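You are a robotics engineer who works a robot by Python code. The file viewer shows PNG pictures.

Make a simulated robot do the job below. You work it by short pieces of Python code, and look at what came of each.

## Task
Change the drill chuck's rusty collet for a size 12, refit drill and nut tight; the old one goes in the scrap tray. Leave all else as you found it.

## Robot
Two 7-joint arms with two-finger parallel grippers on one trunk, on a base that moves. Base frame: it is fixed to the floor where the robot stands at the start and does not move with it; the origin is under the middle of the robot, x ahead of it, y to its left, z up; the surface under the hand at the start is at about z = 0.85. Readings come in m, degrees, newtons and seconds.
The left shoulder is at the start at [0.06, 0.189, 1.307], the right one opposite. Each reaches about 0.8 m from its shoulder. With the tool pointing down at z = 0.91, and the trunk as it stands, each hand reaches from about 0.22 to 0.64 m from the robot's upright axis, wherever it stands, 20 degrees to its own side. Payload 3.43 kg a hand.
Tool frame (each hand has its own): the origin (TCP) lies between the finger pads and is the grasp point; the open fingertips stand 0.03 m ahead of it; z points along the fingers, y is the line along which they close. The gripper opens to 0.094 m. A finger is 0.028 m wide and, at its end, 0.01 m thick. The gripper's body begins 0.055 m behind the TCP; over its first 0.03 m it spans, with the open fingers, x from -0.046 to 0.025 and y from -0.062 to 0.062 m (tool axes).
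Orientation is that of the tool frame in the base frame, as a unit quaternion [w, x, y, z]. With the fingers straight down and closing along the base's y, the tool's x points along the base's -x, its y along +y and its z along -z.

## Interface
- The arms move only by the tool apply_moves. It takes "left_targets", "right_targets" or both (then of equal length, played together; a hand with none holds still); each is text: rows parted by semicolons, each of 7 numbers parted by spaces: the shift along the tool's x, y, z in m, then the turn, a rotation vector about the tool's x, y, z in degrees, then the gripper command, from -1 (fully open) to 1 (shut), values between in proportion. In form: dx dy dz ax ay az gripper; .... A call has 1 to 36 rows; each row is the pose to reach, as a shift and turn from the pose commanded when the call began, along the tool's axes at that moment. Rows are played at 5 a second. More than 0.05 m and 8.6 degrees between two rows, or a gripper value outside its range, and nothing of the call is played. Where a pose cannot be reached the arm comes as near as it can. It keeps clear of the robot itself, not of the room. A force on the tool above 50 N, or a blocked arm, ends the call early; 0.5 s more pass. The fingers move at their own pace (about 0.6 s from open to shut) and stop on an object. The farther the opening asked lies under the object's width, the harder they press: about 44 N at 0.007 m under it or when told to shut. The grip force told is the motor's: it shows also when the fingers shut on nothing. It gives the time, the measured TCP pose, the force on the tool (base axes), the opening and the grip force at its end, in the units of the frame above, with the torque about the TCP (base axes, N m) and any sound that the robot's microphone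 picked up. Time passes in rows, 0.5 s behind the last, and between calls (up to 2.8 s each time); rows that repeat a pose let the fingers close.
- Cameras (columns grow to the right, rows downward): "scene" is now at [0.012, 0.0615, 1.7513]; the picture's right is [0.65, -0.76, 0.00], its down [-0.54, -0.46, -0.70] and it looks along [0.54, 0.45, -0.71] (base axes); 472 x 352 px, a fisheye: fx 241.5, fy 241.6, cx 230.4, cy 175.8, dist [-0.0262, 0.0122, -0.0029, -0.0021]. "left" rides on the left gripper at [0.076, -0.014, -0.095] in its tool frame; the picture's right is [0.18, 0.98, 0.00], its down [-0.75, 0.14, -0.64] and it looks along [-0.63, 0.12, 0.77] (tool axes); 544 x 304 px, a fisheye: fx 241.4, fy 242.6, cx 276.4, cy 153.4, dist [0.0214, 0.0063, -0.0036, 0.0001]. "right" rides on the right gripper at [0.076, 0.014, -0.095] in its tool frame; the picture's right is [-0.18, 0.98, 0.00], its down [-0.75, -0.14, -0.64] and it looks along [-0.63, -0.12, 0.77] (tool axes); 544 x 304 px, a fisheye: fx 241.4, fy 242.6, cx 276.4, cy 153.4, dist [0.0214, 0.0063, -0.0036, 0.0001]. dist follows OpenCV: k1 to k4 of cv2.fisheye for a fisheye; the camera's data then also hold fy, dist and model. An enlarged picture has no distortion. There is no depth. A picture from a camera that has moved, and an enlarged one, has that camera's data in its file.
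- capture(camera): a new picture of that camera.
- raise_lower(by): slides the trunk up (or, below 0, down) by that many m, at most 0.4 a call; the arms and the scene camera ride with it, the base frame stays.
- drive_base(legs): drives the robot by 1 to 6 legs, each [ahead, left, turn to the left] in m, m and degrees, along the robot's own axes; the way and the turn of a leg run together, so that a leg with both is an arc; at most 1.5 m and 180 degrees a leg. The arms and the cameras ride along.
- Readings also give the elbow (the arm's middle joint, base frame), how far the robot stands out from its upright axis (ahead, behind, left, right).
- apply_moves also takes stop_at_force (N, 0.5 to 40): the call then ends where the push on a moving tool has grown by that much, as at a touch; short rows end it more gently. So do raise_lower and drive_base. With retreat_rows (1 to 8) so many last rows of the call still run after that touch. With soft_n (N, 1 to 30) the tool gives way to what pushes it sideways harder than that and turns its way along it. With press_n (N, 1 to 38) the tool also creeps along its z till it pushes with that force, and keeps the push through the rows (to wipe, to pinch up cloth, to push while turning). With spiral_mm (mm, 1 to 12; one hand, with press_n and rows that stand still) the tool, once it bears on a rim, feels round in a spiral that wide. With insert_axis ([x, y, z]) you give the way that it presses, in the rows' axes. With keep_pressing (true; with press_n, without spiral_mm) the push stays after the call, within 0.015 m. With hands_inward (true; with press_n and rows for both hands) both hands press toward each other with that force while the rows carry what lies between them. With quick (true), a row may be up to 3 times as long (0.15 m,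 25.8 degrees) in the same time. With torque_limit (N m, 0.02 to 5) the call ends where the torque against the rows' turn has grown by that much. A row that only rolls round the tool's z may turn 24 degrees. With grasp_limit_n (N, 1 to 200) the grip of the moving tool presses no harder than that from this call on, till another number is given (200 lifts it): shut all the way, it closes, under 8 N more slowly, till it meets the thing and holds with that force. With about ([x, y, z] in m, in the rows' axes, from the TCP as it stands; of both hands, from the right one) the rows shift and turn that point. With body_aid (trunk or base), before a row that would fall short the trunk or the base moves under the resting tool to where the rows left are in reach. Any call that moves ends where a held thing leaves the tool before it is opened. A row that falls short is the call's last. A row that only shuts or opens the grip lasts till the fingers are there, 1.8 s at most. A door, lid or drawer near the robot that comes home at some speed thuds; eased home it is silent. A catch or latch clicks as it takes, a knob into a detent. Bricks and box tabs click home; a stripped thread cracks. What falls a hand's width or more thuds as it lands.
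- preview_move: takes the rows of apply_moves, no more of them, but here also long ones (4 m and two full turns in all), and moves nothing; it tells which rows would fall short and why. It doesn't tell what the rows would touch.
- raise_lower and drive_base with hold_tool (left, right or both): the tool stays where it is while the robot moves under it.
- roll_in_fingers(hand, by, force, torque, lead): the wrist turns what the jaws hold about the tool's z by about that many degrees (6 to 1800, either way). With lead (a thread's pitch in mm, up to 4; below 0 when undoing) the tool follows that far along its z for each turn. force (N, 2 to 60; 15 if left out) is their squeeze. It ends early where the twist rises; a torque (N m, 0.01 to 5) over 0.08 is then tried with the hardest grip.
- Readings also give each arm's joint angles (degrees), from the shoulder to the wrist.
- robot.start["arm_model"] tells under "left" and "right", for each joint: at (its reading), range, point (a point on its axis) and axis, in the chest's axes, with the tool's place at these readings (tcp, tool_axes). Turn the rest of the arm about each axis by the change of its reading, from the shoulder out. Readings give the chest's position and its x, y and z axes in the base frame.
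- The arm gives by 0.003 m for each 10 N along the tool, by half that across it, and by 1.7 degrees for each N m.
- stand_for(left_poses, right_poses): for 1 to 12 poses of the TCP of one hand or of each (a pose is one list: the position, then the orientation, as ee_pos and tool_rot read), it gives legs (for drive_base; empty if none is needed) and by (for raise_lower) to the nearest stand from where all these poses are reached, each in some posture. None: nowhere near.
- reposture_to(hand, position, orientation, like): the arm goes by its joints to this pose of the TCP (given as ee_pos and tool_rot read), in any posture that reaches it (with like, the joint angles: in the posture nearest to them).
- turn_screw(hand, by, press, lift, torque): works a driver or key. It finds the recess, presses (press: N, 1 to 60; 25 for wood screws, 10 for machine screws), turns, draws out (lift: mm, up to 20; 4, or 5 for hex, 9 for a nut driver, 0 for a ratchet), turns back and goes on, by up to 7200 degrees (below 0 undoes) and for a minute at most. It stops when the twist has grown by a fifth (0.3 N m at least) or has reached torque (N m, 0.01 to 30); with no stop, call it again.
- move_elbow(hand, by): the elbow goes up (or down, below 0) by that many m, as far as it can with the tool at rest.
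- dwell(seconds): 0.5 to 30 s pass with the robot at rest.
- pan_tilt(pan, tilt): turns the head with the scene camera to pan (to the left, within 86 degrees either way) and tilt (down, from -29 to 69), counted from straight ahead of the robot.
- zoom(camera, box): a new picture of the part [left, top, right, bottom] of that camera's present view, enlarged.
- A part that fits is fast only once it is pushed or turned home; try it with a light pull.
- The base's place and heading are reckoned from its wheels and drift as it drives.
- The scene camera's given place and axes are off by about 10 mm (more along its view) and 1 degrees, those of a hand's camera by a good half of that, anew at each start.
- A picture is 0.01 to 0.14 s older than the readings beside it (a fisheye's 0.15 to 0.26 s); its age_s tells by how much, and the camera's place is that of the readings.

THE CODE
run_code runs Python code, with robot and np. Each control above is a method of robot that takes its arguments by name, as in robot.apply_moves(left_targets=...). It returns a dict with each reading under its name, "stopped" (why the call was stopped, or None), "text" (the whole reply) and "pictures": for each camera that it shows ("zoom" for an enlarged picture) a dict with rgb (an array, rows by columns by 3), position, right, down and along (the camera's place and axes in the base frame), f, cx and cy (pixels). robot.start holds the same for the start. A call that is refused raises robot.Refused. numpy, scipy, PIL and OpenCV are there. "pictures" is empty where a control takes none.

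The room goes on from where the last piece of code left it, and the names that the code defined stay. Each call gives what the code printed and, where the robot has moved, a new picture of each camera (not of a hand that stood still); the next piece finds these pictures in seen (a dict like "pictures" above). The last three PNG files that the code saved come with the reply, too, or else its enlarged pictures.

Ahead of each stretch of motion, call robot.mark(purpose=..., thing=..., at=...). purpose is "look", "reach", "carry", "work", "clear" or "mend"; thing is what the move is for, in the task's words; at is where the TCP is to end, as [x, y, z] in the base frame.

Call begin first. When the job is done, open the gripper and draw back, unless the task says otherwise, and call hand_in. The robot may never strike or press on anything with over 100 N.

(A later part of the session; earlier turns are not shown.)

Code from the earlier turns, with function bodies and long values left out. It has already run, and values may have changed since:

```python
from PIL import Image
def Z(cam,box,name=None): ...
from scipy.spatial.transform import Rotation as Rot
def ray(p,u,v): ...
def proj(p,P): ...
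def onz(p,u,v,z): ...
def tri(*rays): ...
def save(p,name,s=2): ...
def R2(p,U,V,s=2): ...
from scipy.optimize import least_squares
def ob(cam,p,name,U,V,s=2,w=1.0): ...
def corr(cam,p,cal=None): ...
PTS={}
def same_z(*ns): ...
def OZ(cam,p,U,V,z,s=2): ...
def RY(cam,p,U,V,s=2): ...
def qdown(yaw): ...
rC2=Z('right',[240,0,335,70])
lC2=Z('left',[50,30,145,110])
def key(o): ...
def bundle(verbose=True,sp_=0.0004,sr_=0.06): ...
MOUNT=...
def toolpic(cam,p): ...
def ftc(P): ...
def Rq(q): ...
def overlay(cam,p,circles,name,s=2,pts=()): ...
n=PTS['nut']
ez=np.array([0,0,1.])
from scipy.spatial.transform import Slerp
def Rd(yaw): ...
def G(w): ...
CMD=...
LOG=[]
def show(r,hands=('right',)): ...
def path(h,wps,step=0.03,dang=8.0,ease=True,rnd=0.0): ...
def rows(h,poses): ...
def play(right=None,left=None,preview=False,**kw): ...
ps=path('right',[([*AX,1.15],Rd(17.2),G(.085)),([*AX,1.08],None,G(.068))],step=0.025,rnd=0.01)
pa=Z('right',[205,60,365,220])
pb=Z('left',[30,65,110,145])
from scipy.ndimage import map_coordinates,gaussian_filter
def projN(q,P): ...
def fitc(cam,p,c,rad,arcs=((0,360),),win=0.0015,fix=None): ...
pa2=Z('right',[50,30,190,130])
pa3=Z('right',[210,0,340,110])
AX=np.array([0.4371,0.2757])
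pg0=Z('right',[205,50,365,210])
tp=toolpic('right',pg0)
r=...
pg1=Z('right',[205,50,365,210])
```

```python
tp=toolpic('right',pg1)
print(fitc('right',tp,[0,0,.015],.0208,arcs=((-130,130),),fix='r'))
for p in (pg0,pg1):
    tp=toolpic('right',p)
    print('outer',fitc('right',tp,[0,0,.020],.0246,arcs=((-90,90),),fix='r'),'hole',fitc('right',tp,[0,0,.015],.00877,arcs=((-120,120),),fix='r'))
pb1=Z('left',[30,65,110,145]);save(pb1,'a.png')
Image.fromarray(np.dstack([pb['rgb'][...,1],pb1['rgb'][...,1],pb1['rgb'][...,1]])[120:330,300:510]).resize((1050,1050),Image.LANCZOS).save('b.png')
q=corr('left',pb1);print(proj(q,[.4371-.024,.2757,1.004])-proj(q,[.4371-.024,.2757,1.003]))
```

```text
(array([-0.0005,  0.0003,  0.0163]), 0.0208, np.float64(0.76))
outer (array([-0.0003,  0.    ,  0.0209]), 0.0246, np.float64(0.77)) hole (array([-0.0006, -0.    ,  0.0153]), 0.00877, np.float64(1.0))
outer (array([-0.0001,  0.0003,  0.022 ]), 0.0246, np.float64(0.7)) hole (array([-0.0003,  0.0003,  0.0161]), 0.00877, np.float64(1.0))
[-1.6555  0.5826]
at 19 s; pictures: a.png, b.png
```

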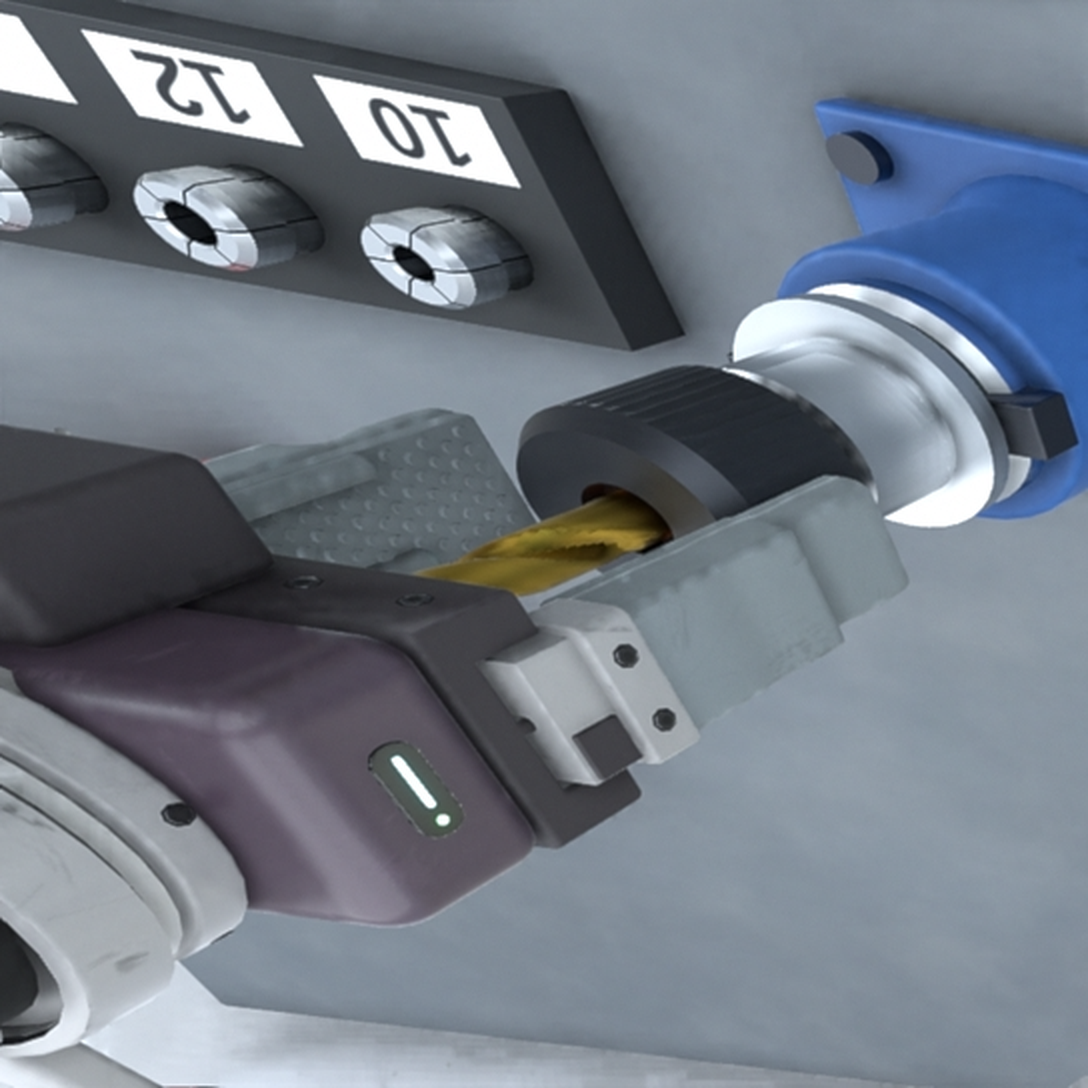

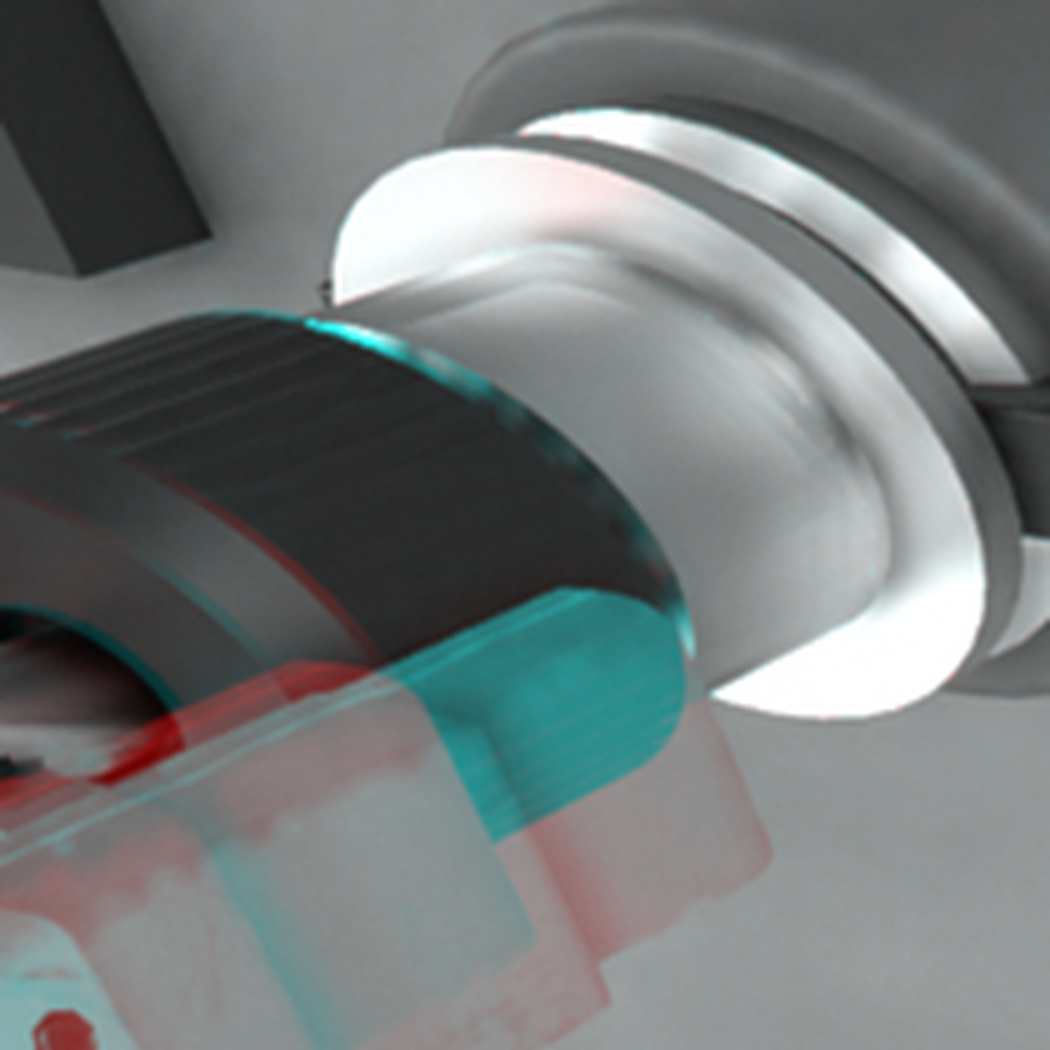

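```python
robot.mark(purpose="work",thing="chuck nut",at=[*map(float,AX),1.063])
r=robot.roll_in_fingers(hand='right',by=-1260,force=30,torque=2.5,lead=-1.3)
show(r)
pg2=Z('right',[205,50,365,210]);save(pg2,'a.png')
tp=toolpic('right',pg2)
print('hole',fitc('right',tp,[0,0,.015],.00877,arcs=((-120,120),),fix='r',win=.003))
pb2=Z('left',[30,65,110,145]);save(pb2,'b.png')
```

```text
t 73.9 stopped: it has come off its thread and is still held chest [0.0935, 0.0933, 1.3057]
  right pos [0.4383, 0.2768, 1.065] cmd [0.4371 0.2757 1.054 ] yaw -162.9 tilt [0.18 0.37] 
    F [-0.2, -0.9, -2.5] M [0.01, -0.01, 0.02] w 0.0496 gf 26.6 q [-38.9, 31.5, 32.4, 83.8, 0.2, 31.9, -141.2]
  > fingers rolled: -1260.0
  > strokes: 8
  > stopped: it has come off its thread and is still held
hole (array([-0.0003, -0.    ,  0.0156]), 0.00877, np.float64(1.0))
at 74 s; pictures: scene, right, a.png, b.png
```

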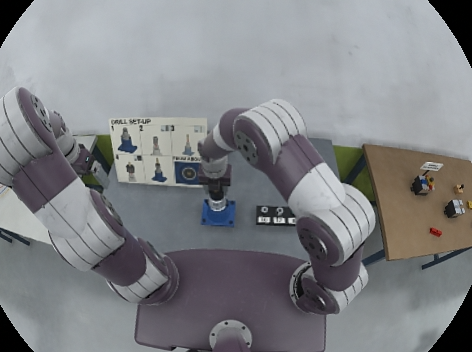

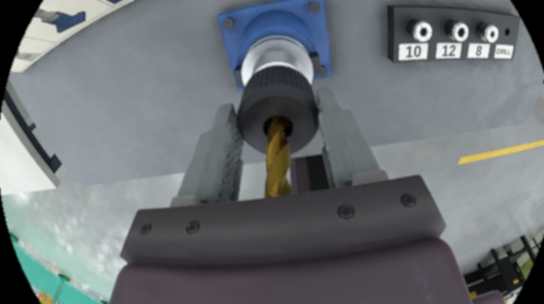

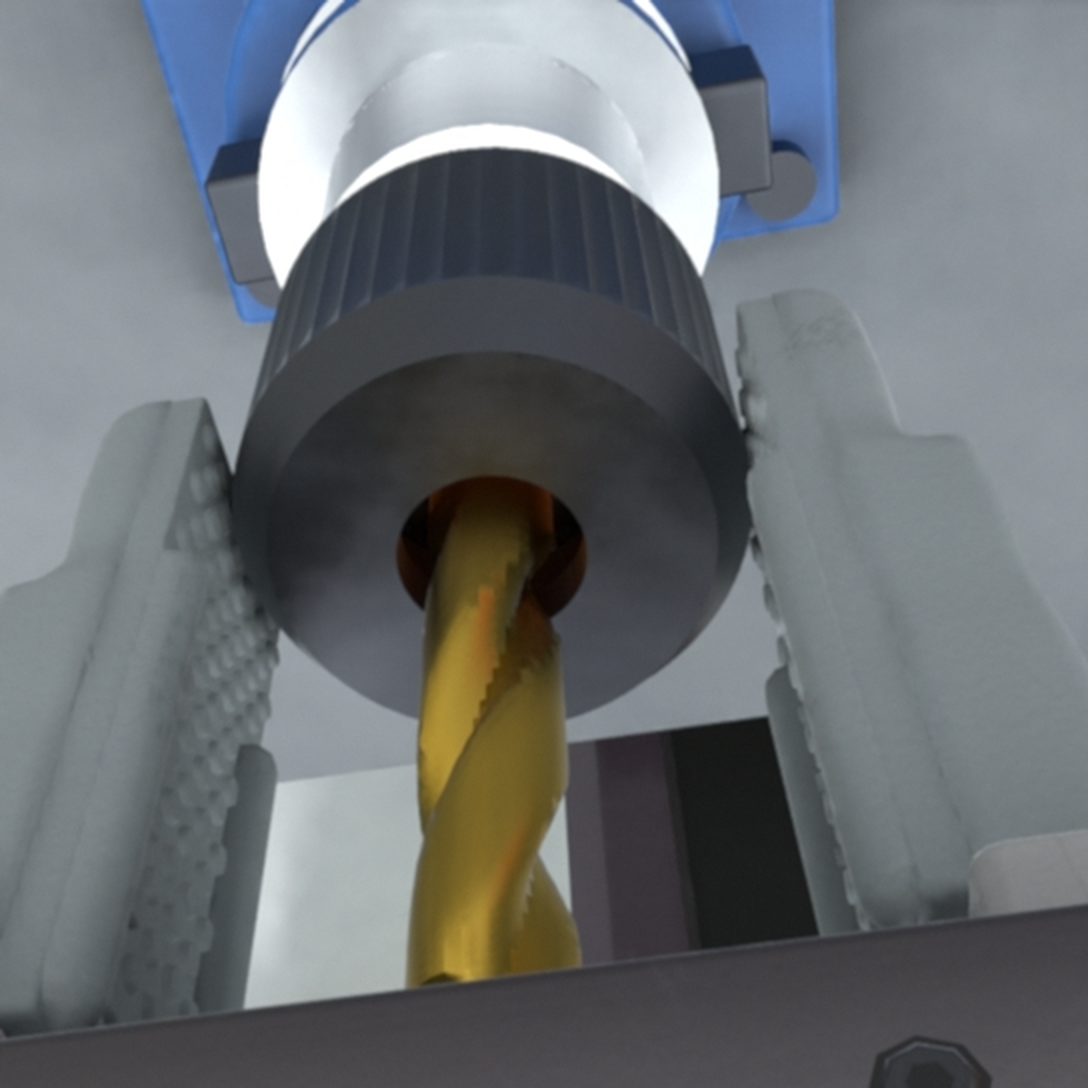

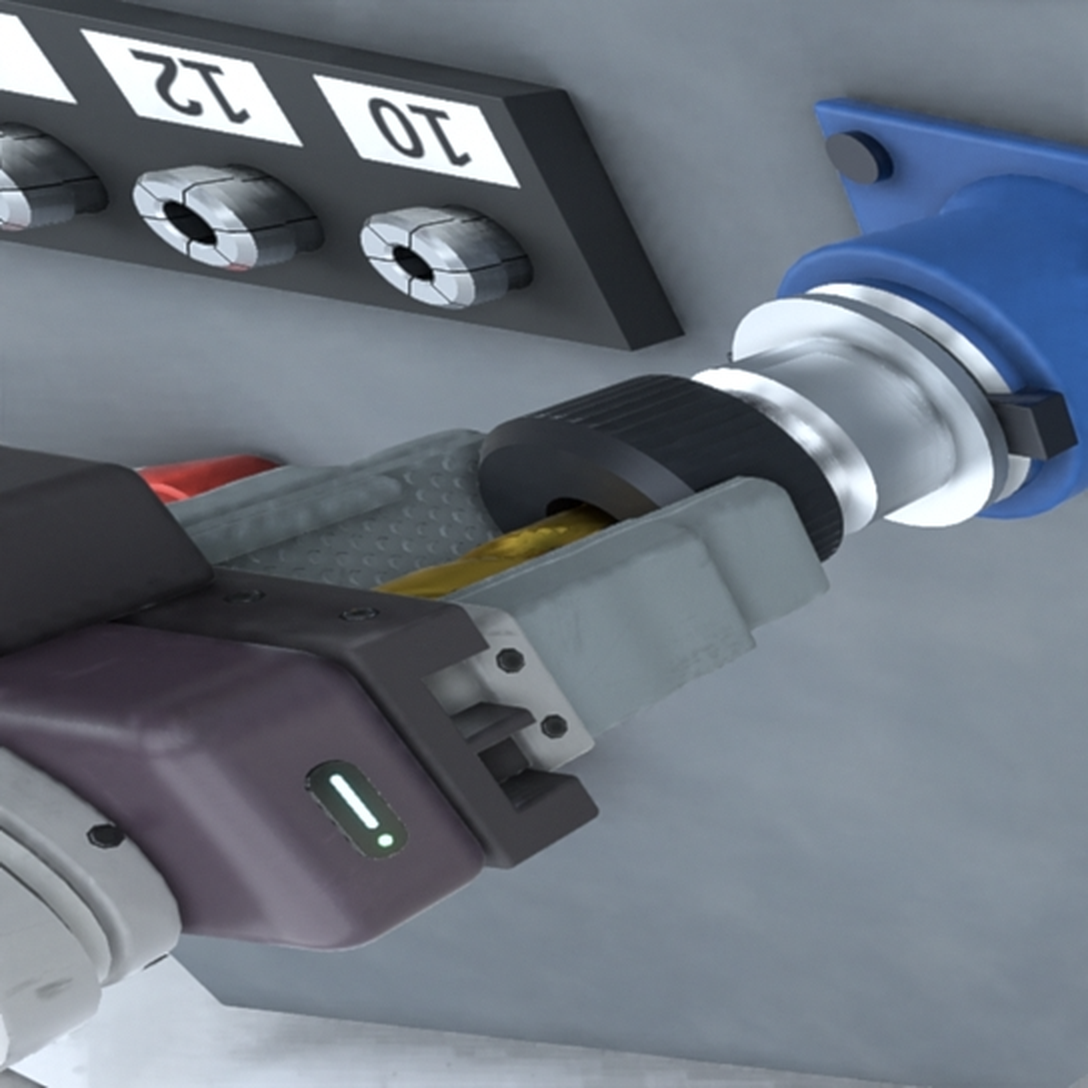

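```python
CMD['right']=[np.array([0.4373,0.2760,1.0655]),Rd(-162.8),1.0]
NP=np.array([0.588,0.128])
robot.mark(purpose="carry",thing="chuck nut",at=[*map(float,NP),0.902])
ps=path('right',[([0.4372,0.2758,1.18],None,1.0)],step=0.013)
play(right=ps,preview=True)
r=play(right=ps,grasp_limit_n=200)
pb3=Z('left',[40,55,110,125]);save(pb3,'a.png')
sC3=Z('scene',[188,172,248,232]); save(sC3,'b.png')
pg3=Z('right',[205,20,365,180]);save(pg3,'c.png')
```

```text
11 rows every row is in reach
t 76.5 stopped: None chest [0.0934, 0.0932, 1.3057]
  right pos [0.4385, 0.2765, 1.1809] cmd [0.4372 0.2758 1.18  ] yaw -162.9 tilt [0.08 0.24] 
    F [-0.3, 0.3, -2.0] M [0.0, -0.02, 0.02] w 0.0498 gf 43.9 q [-38.9, 19.9, 25.5, 86.8, 0.1, 47.4, -141.2]
  > right joints allow a turn about the tool's z of: [310.0, -30.0]
at 76 s; pictures: scene, right, a.png, b.png, c.png
```

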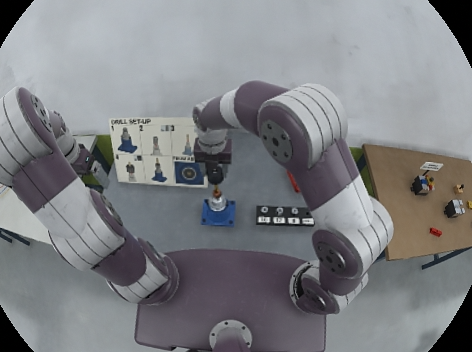

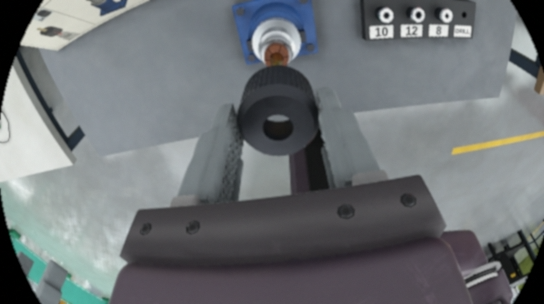

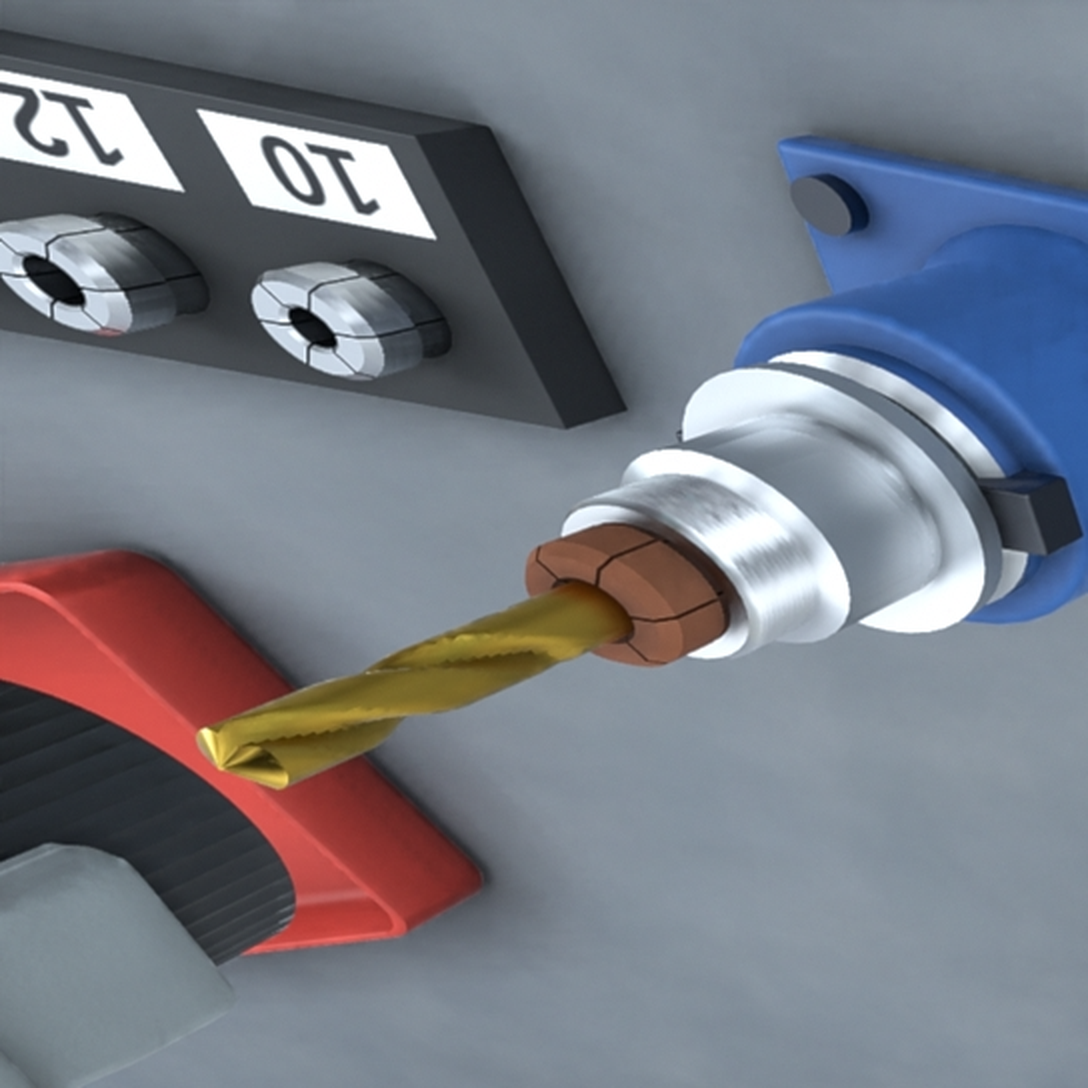

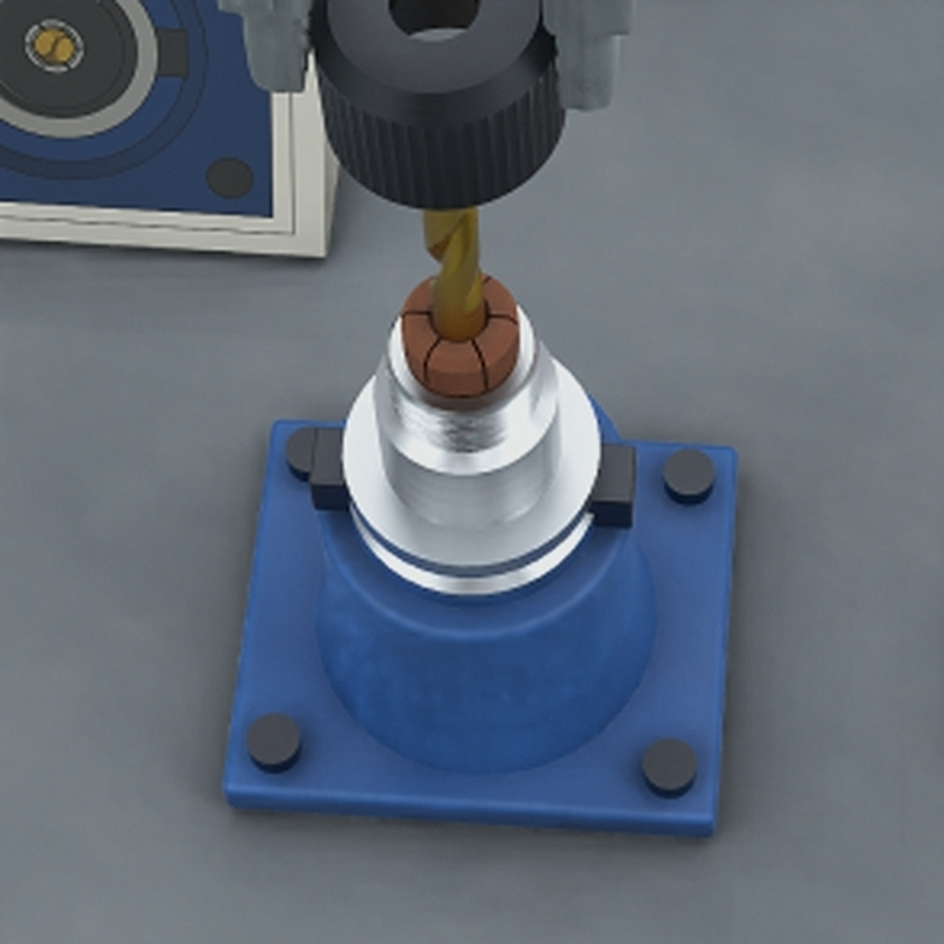

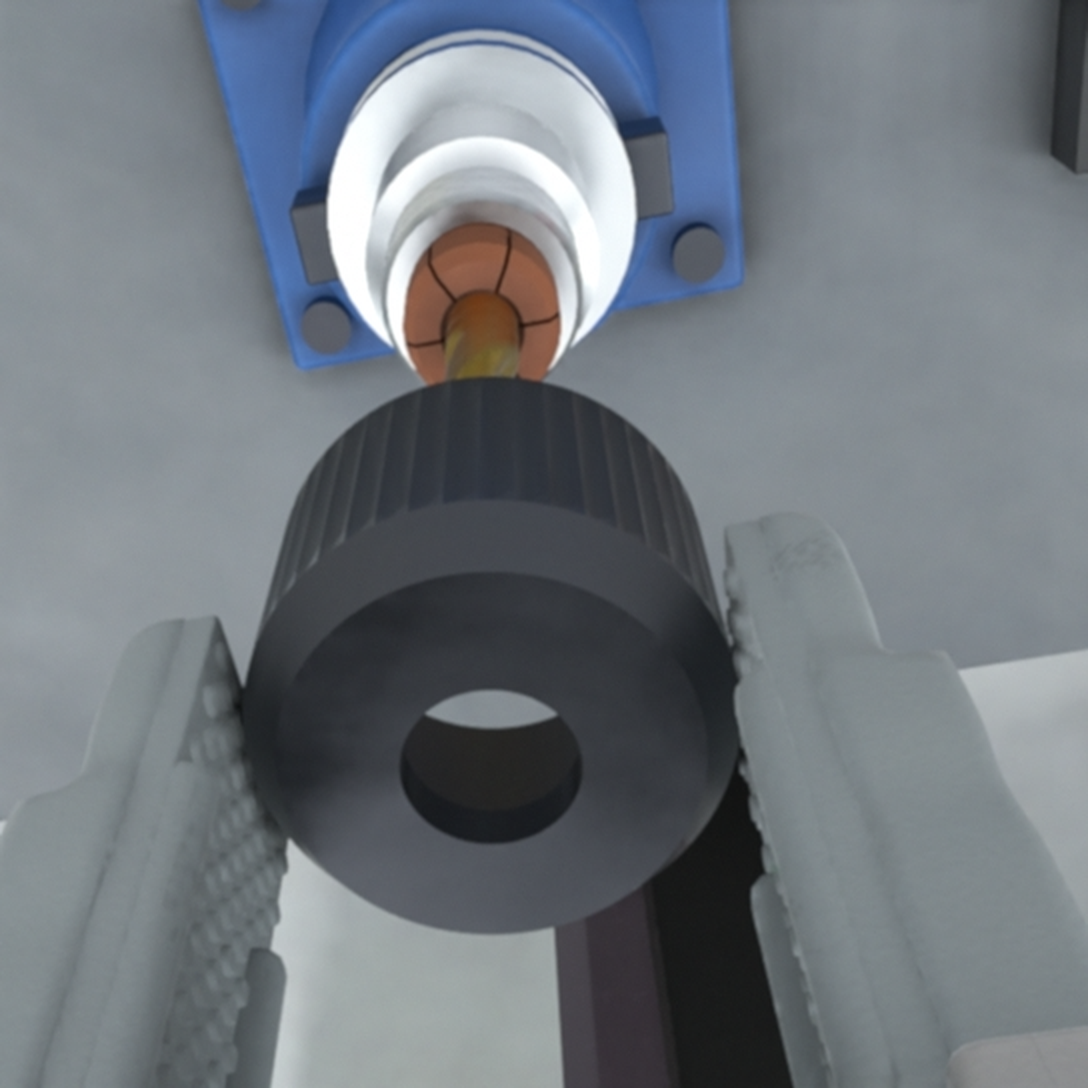

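```python
for nm,uv in dict(NL=(327,328),NR=(697,255)).items(): ob('right',pg3,nm,*uv)
rR3=Z('right',[355,0,485,60]);save(rR3,'b.png')
A3=lambda z:np.array([*AX,z])
overlay('left',pb3,[(A3(1.035),.0115),(A3(1.033),.0135),(A3(1.023),.0135),(A3(1.019),.018),(A3(1.002),.022)],'a.png',pts=[A3(1.1065)])
CMD['right'][0]=np.array([0.438,0.2763,1.1804]);CMD['right'][1]=Rot.from_rotvec(np.radians([0.2,-0.1,0]))*Rd(-162.8)
pr=path('right',[([0.53,0.185,1.16],Rd(160),None),([*NP,1.03],Rd(120),None),([*NP,0.916],Rd(107.2),None)],step=0.035,rnd=0.04)
pl=path('left',[([0.41,0.32,1.22],Rd(17.2),G(.045)),([*AX,1.19],None,G(.036)),([*AX,1.15],None,G(.034))],step=0.03,rnd=0.025)
play(right=pr,left=pl,preview=True);print(len(pr),len(pl))
```

```text
16 rows every row is in reach
15 16
at 76 s; pictures: scene, b.png, a.png
```

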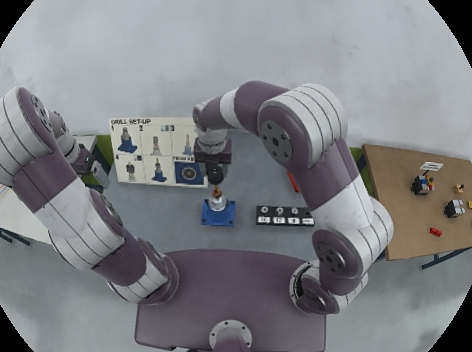

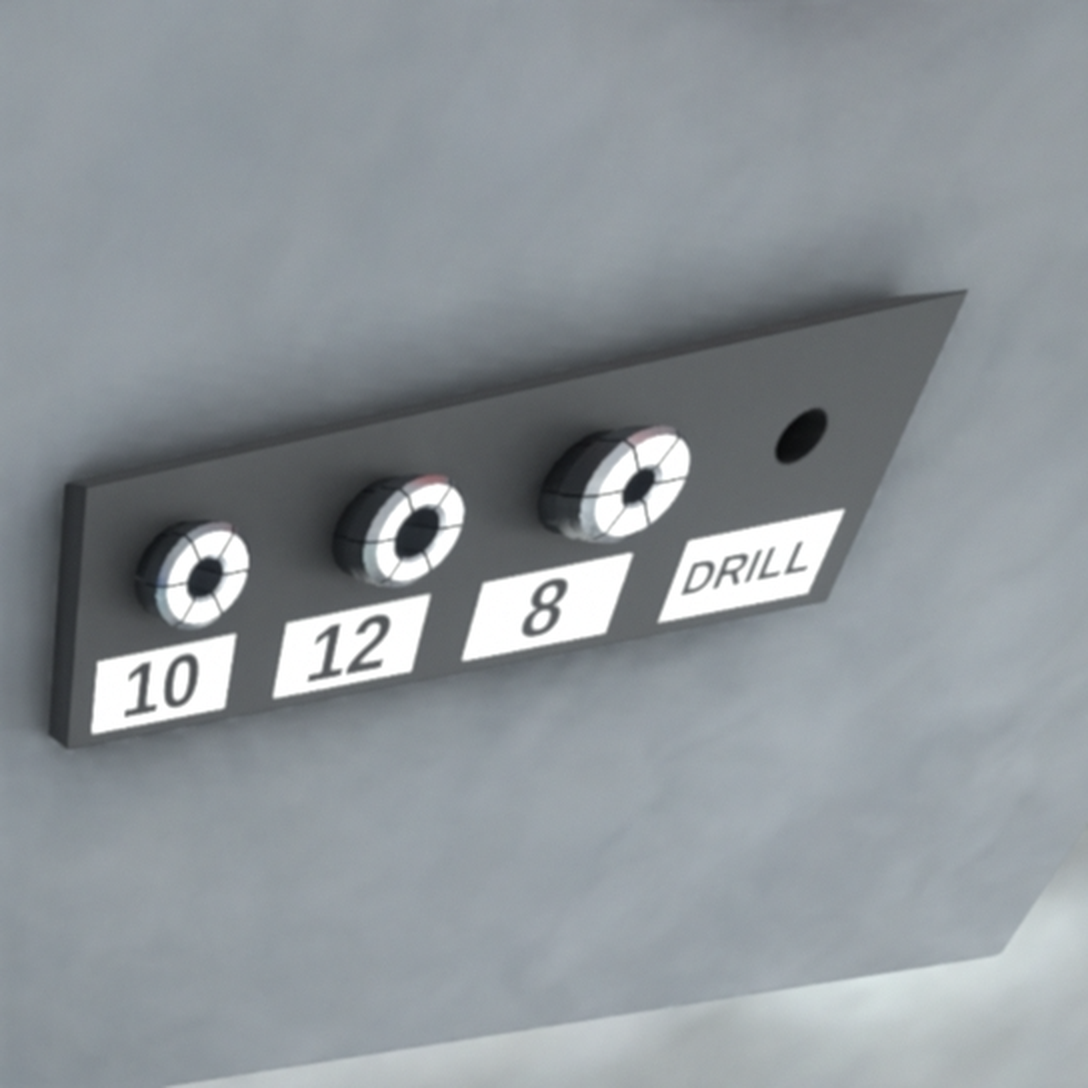

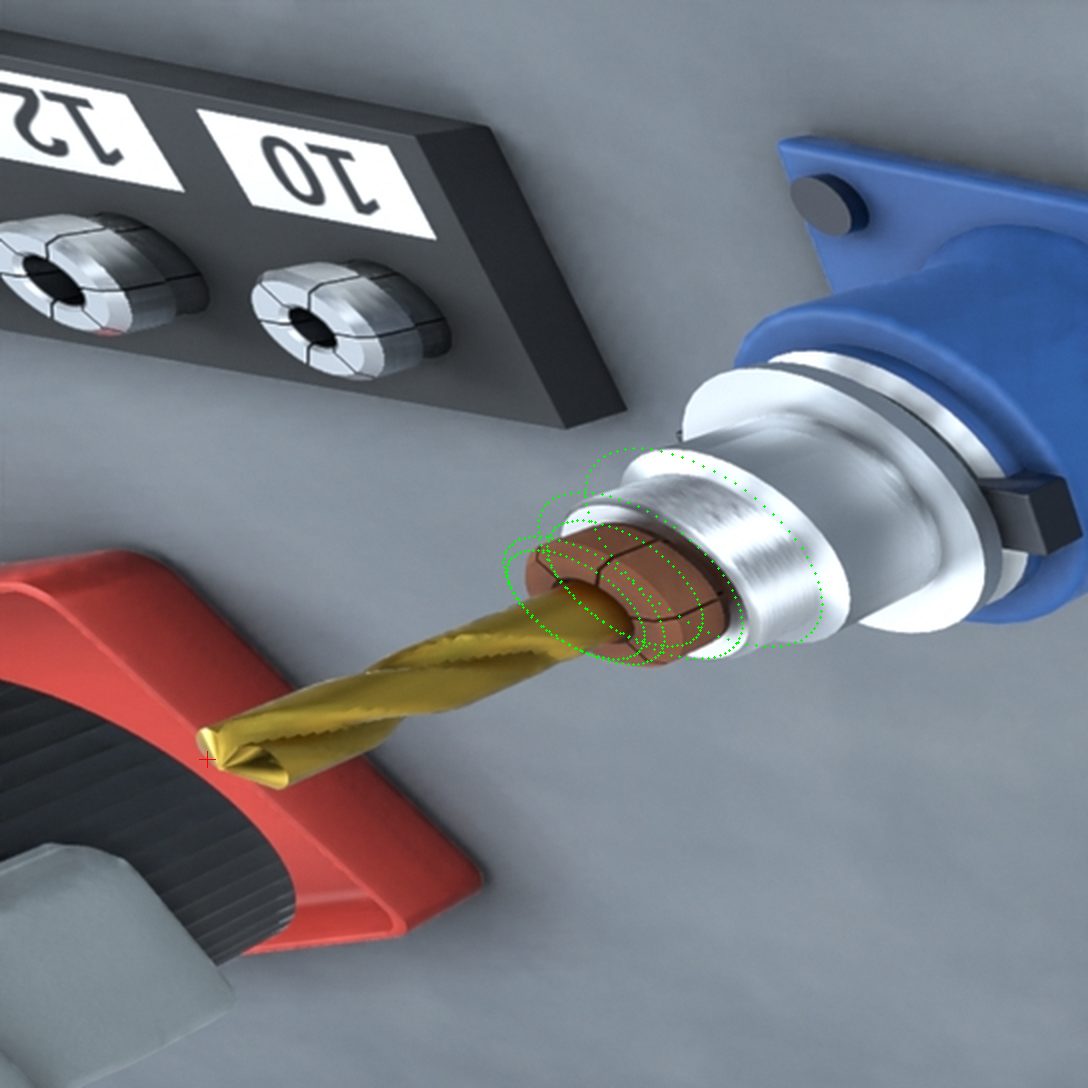

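```python
for nm,uv in dict(c10=(205,577),c12=(417,531),c8=(640,485),hole=(802,436),kFL=(87,486),kFR=(968,290),kNR=(828,600),kNL=(69,748),l10a=(90,734),l10b=(97,661),lDa=(808,591),lDb=(845,508)).items(): ob('right',rR3,nm,*uv)
r=play(right=pr,left=pl)
if not r['stopped']:
    r=play(right=path('right',[([*NP,0.895],None,None)],step=0.003,ease=False),stop_at_force=4)
pn=Z('right',[205,50,365,210]);save(pn,'a.png')
ld=Z('left',[215,10,335,130]);save(ld,'b.png')
```

```text
t 81.0 stopped: None chest [0.0961, 0.0917, 1.3058]
  right pos [0.588, 0.1271, 0.9158] cmd [0.588 0.128 0.916] yaw 107.4 tilt [0.02 0.41] 
    F [-0.8, 0.6, -1.6] M [-0.03, 0.02, 0.0] w 0.0498 gf 42.9 q [-10.2, 56.9, 33.3, 67.0, 0.9, 22.6, -80.7]
  left pos [0.4366, 0.2753, 1.1491] cmd [0.4371 0.2757 1.15  ] yaw 17.4 tilt [-0.13  0.1 ] 
    F [-0.1, -0.3, 0.3] M [-0.03, 0.01, 0.01] w 0.033 gf 0.0 q [-19.8, 22.9, 8.3, 118.4, -0.3, 30.4, 20.1]
  > left joints allow a turn about the tool's z of: [190.0, -150.0]
  > right joints allow a turn about the tool's z of: [250.0, -90.0]
t 82.7 stopped: stopped in row 6 (right hand): the force on the tool changed by as much as was asked; the commanded pose now lies on the row's line, as far along as the tool got chest [0.0964, 0.0917, 1.3058]
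  right pos [0.5898, 0.1268, 0.9031] cmd [0.5898 0.1268 0.9031] yaw 107.4 tilt [-0.07  0.48] 
    F [0.0, 0.3, -3.0] M [0.0, -0.02, 0.05] w 0.0498 gf 43.3 q [-10.2, 59.3, 33.0, 65.2, 0.9, 22.2, -80.7]
  > right joints allow a turn about the tool's z of: [250.0, -90.0]
  > stopped in row 6 (right hand): the force on the tool changed by as much as was asked; the commanded pose now lies on the row's line, as far along as the tool got
at 83 s; pictures: scene, right, left, a.png, b.png
```

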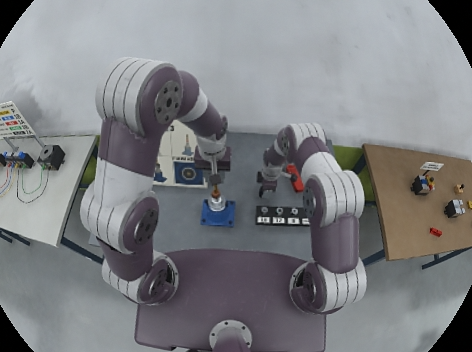

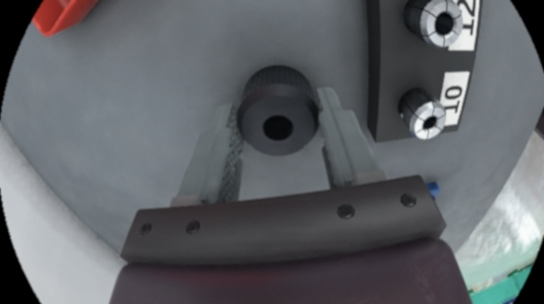

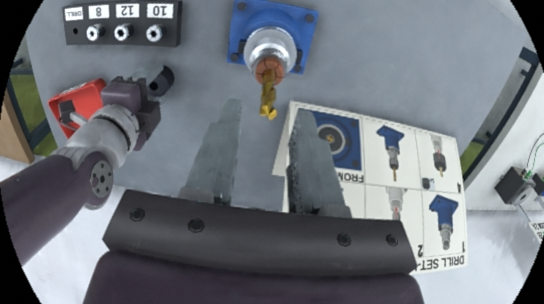

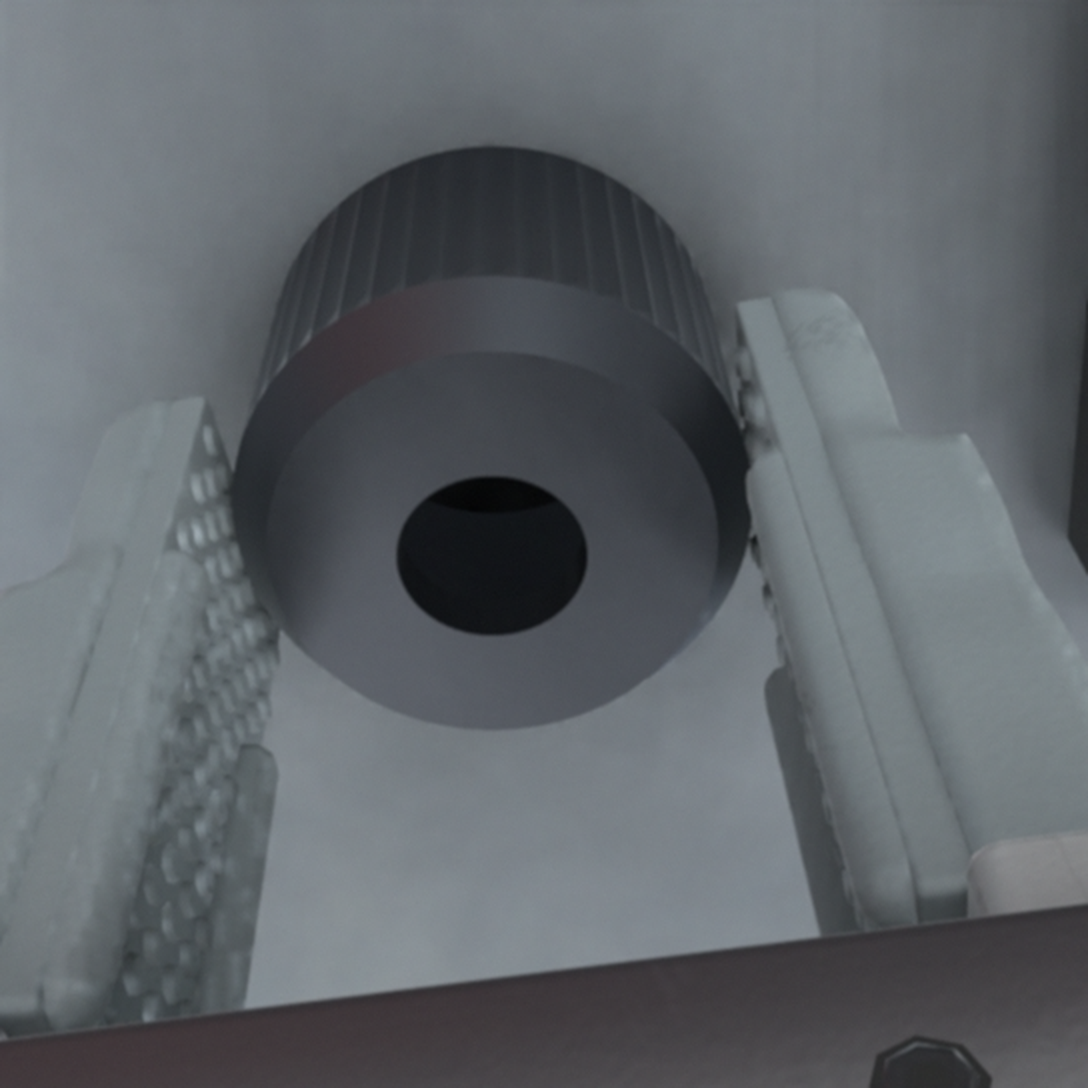

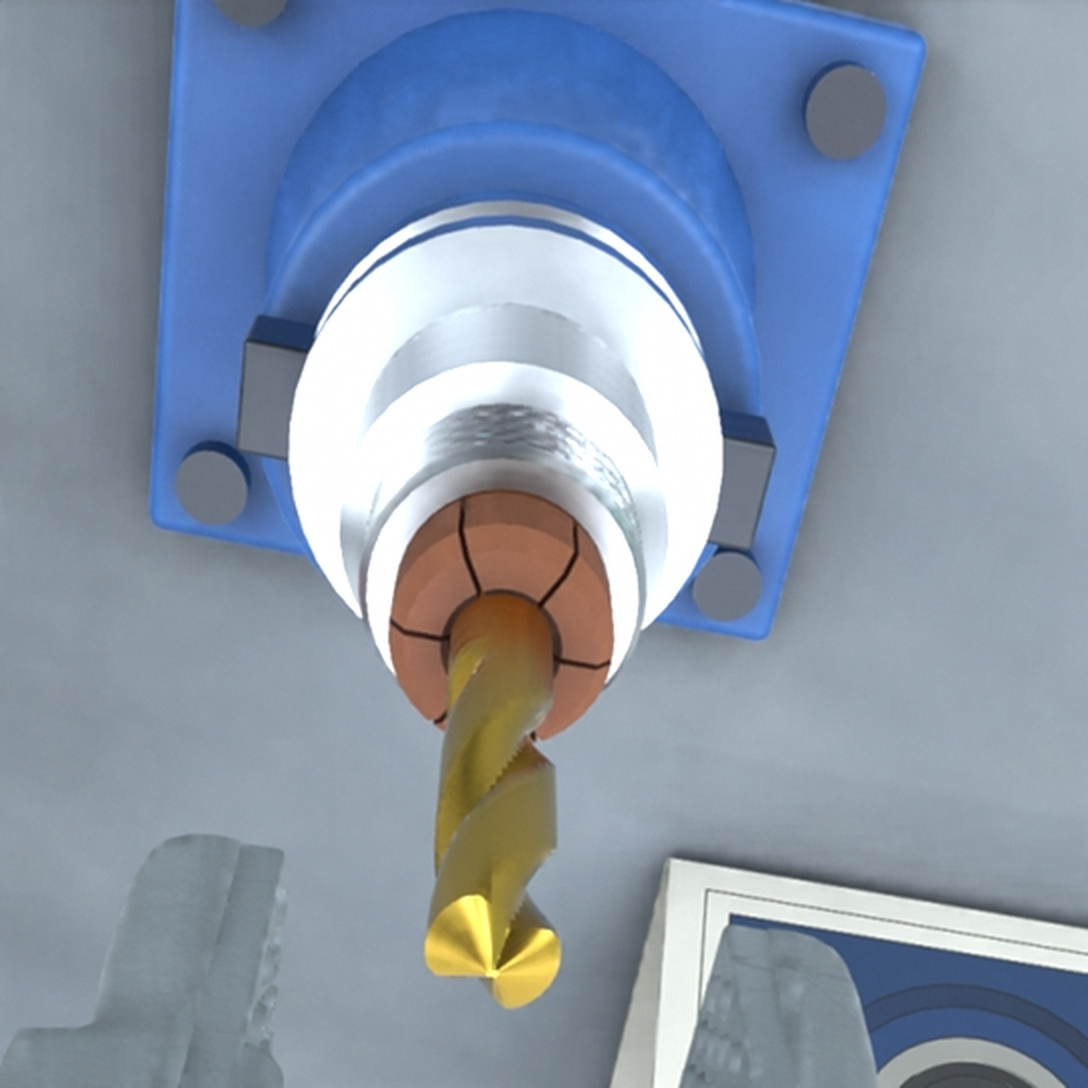

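```python
for nm,uv in dict(NL=(846,112),FR=(211,487),FL=(727,586),tip2=(493,975),col=(501,650)).items(): ob('left',ld,nm,*uv)
for nm,uv in dict(tip2=(219,769),col=(593,610),NR=(822,205),c10=(312,328),c12=(54,280),kFL=(565,428),kNL=(416,134),l10a=(388,144),l10b=(437,240)).items(): ob('left',pb3,nm,*uv)
ob('right',pg3,'col',483,334)
for nm,uv in dict(col=(460,317),NL=(273,738),NR=(669,764),FR=(689,473)).items(): ob('scene',sC3,nm,*uv)
lR3=Z('left',[60,0,190,55]);save(lR3,'a.png')
rR4=Z('right',[375,0,490,145]);save(rR4,'b.png')
bundle(['tip','tip2','col','nut','c12','hole'],sp_=0.0009,sr_=0.1)
tp=toolpic('left',ld)
print([OZ('left',tp,493,975,z) for z in (0.042,0.044)],[OZ('left',tp,501,650,z) for z in (0.115,0.117)])
```

```text
cost 122.7 drift [ 0.0003 -0.0001 -0.0016]
scene [ -2.6   0.5 -10.3] [-0.22 -0.13 -0.58] +- [1.6 1.6 2.1] [0.12 0.12 0.11]
left [ 4.8 -1.8 -6.4] [0.08 0.42 0.19] +- [0.4 0.5 1.1] [0.09 0.09 0.09]
right [-1.1  2.6 -3.4] [-0.17  0.15  0.23] +- [0.3 0.5 1. ] [0.08 0.09 0.09]
c12 [0.5156 0.05   0.8951] +- [0.8 0.8 1.3]
col [0.4375 0.2757 1.0335] +- [0.5 0.4 1. ]
hole [ 0.5506 -0.0641  0.8724] +- [1.  1.  1.3]
nut [0.4374 0.2759 1.0406] +- [0.6 0.4 1.1]
tip [0.4377 0.2757 1.1061] +- [0.6 0.4 1. ]
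tip2 [0.4374 0.2759 1.107 ] +- [0.6 0.5 1.1]
  big 5 right NL 3.0
  big 7 right FR 2.6
  big 8 right tip 2.7
  big 9 right nut 3.4
  big 57 right nut 2.8
  big 61 left tip 2.7
  big 62 left nut 2.9
  big 118 right kNL 2.7
[array([-0.0011,  0.0009,  0.042 ]), array([-0.0023,  0.0011,  0.044 ])] [array([-0.001 ,  0.0005,  0.115 ]), array([-0.0018,  0.0006,  0.117 ])]
at 83 s; pictures: a.png, b.png
```

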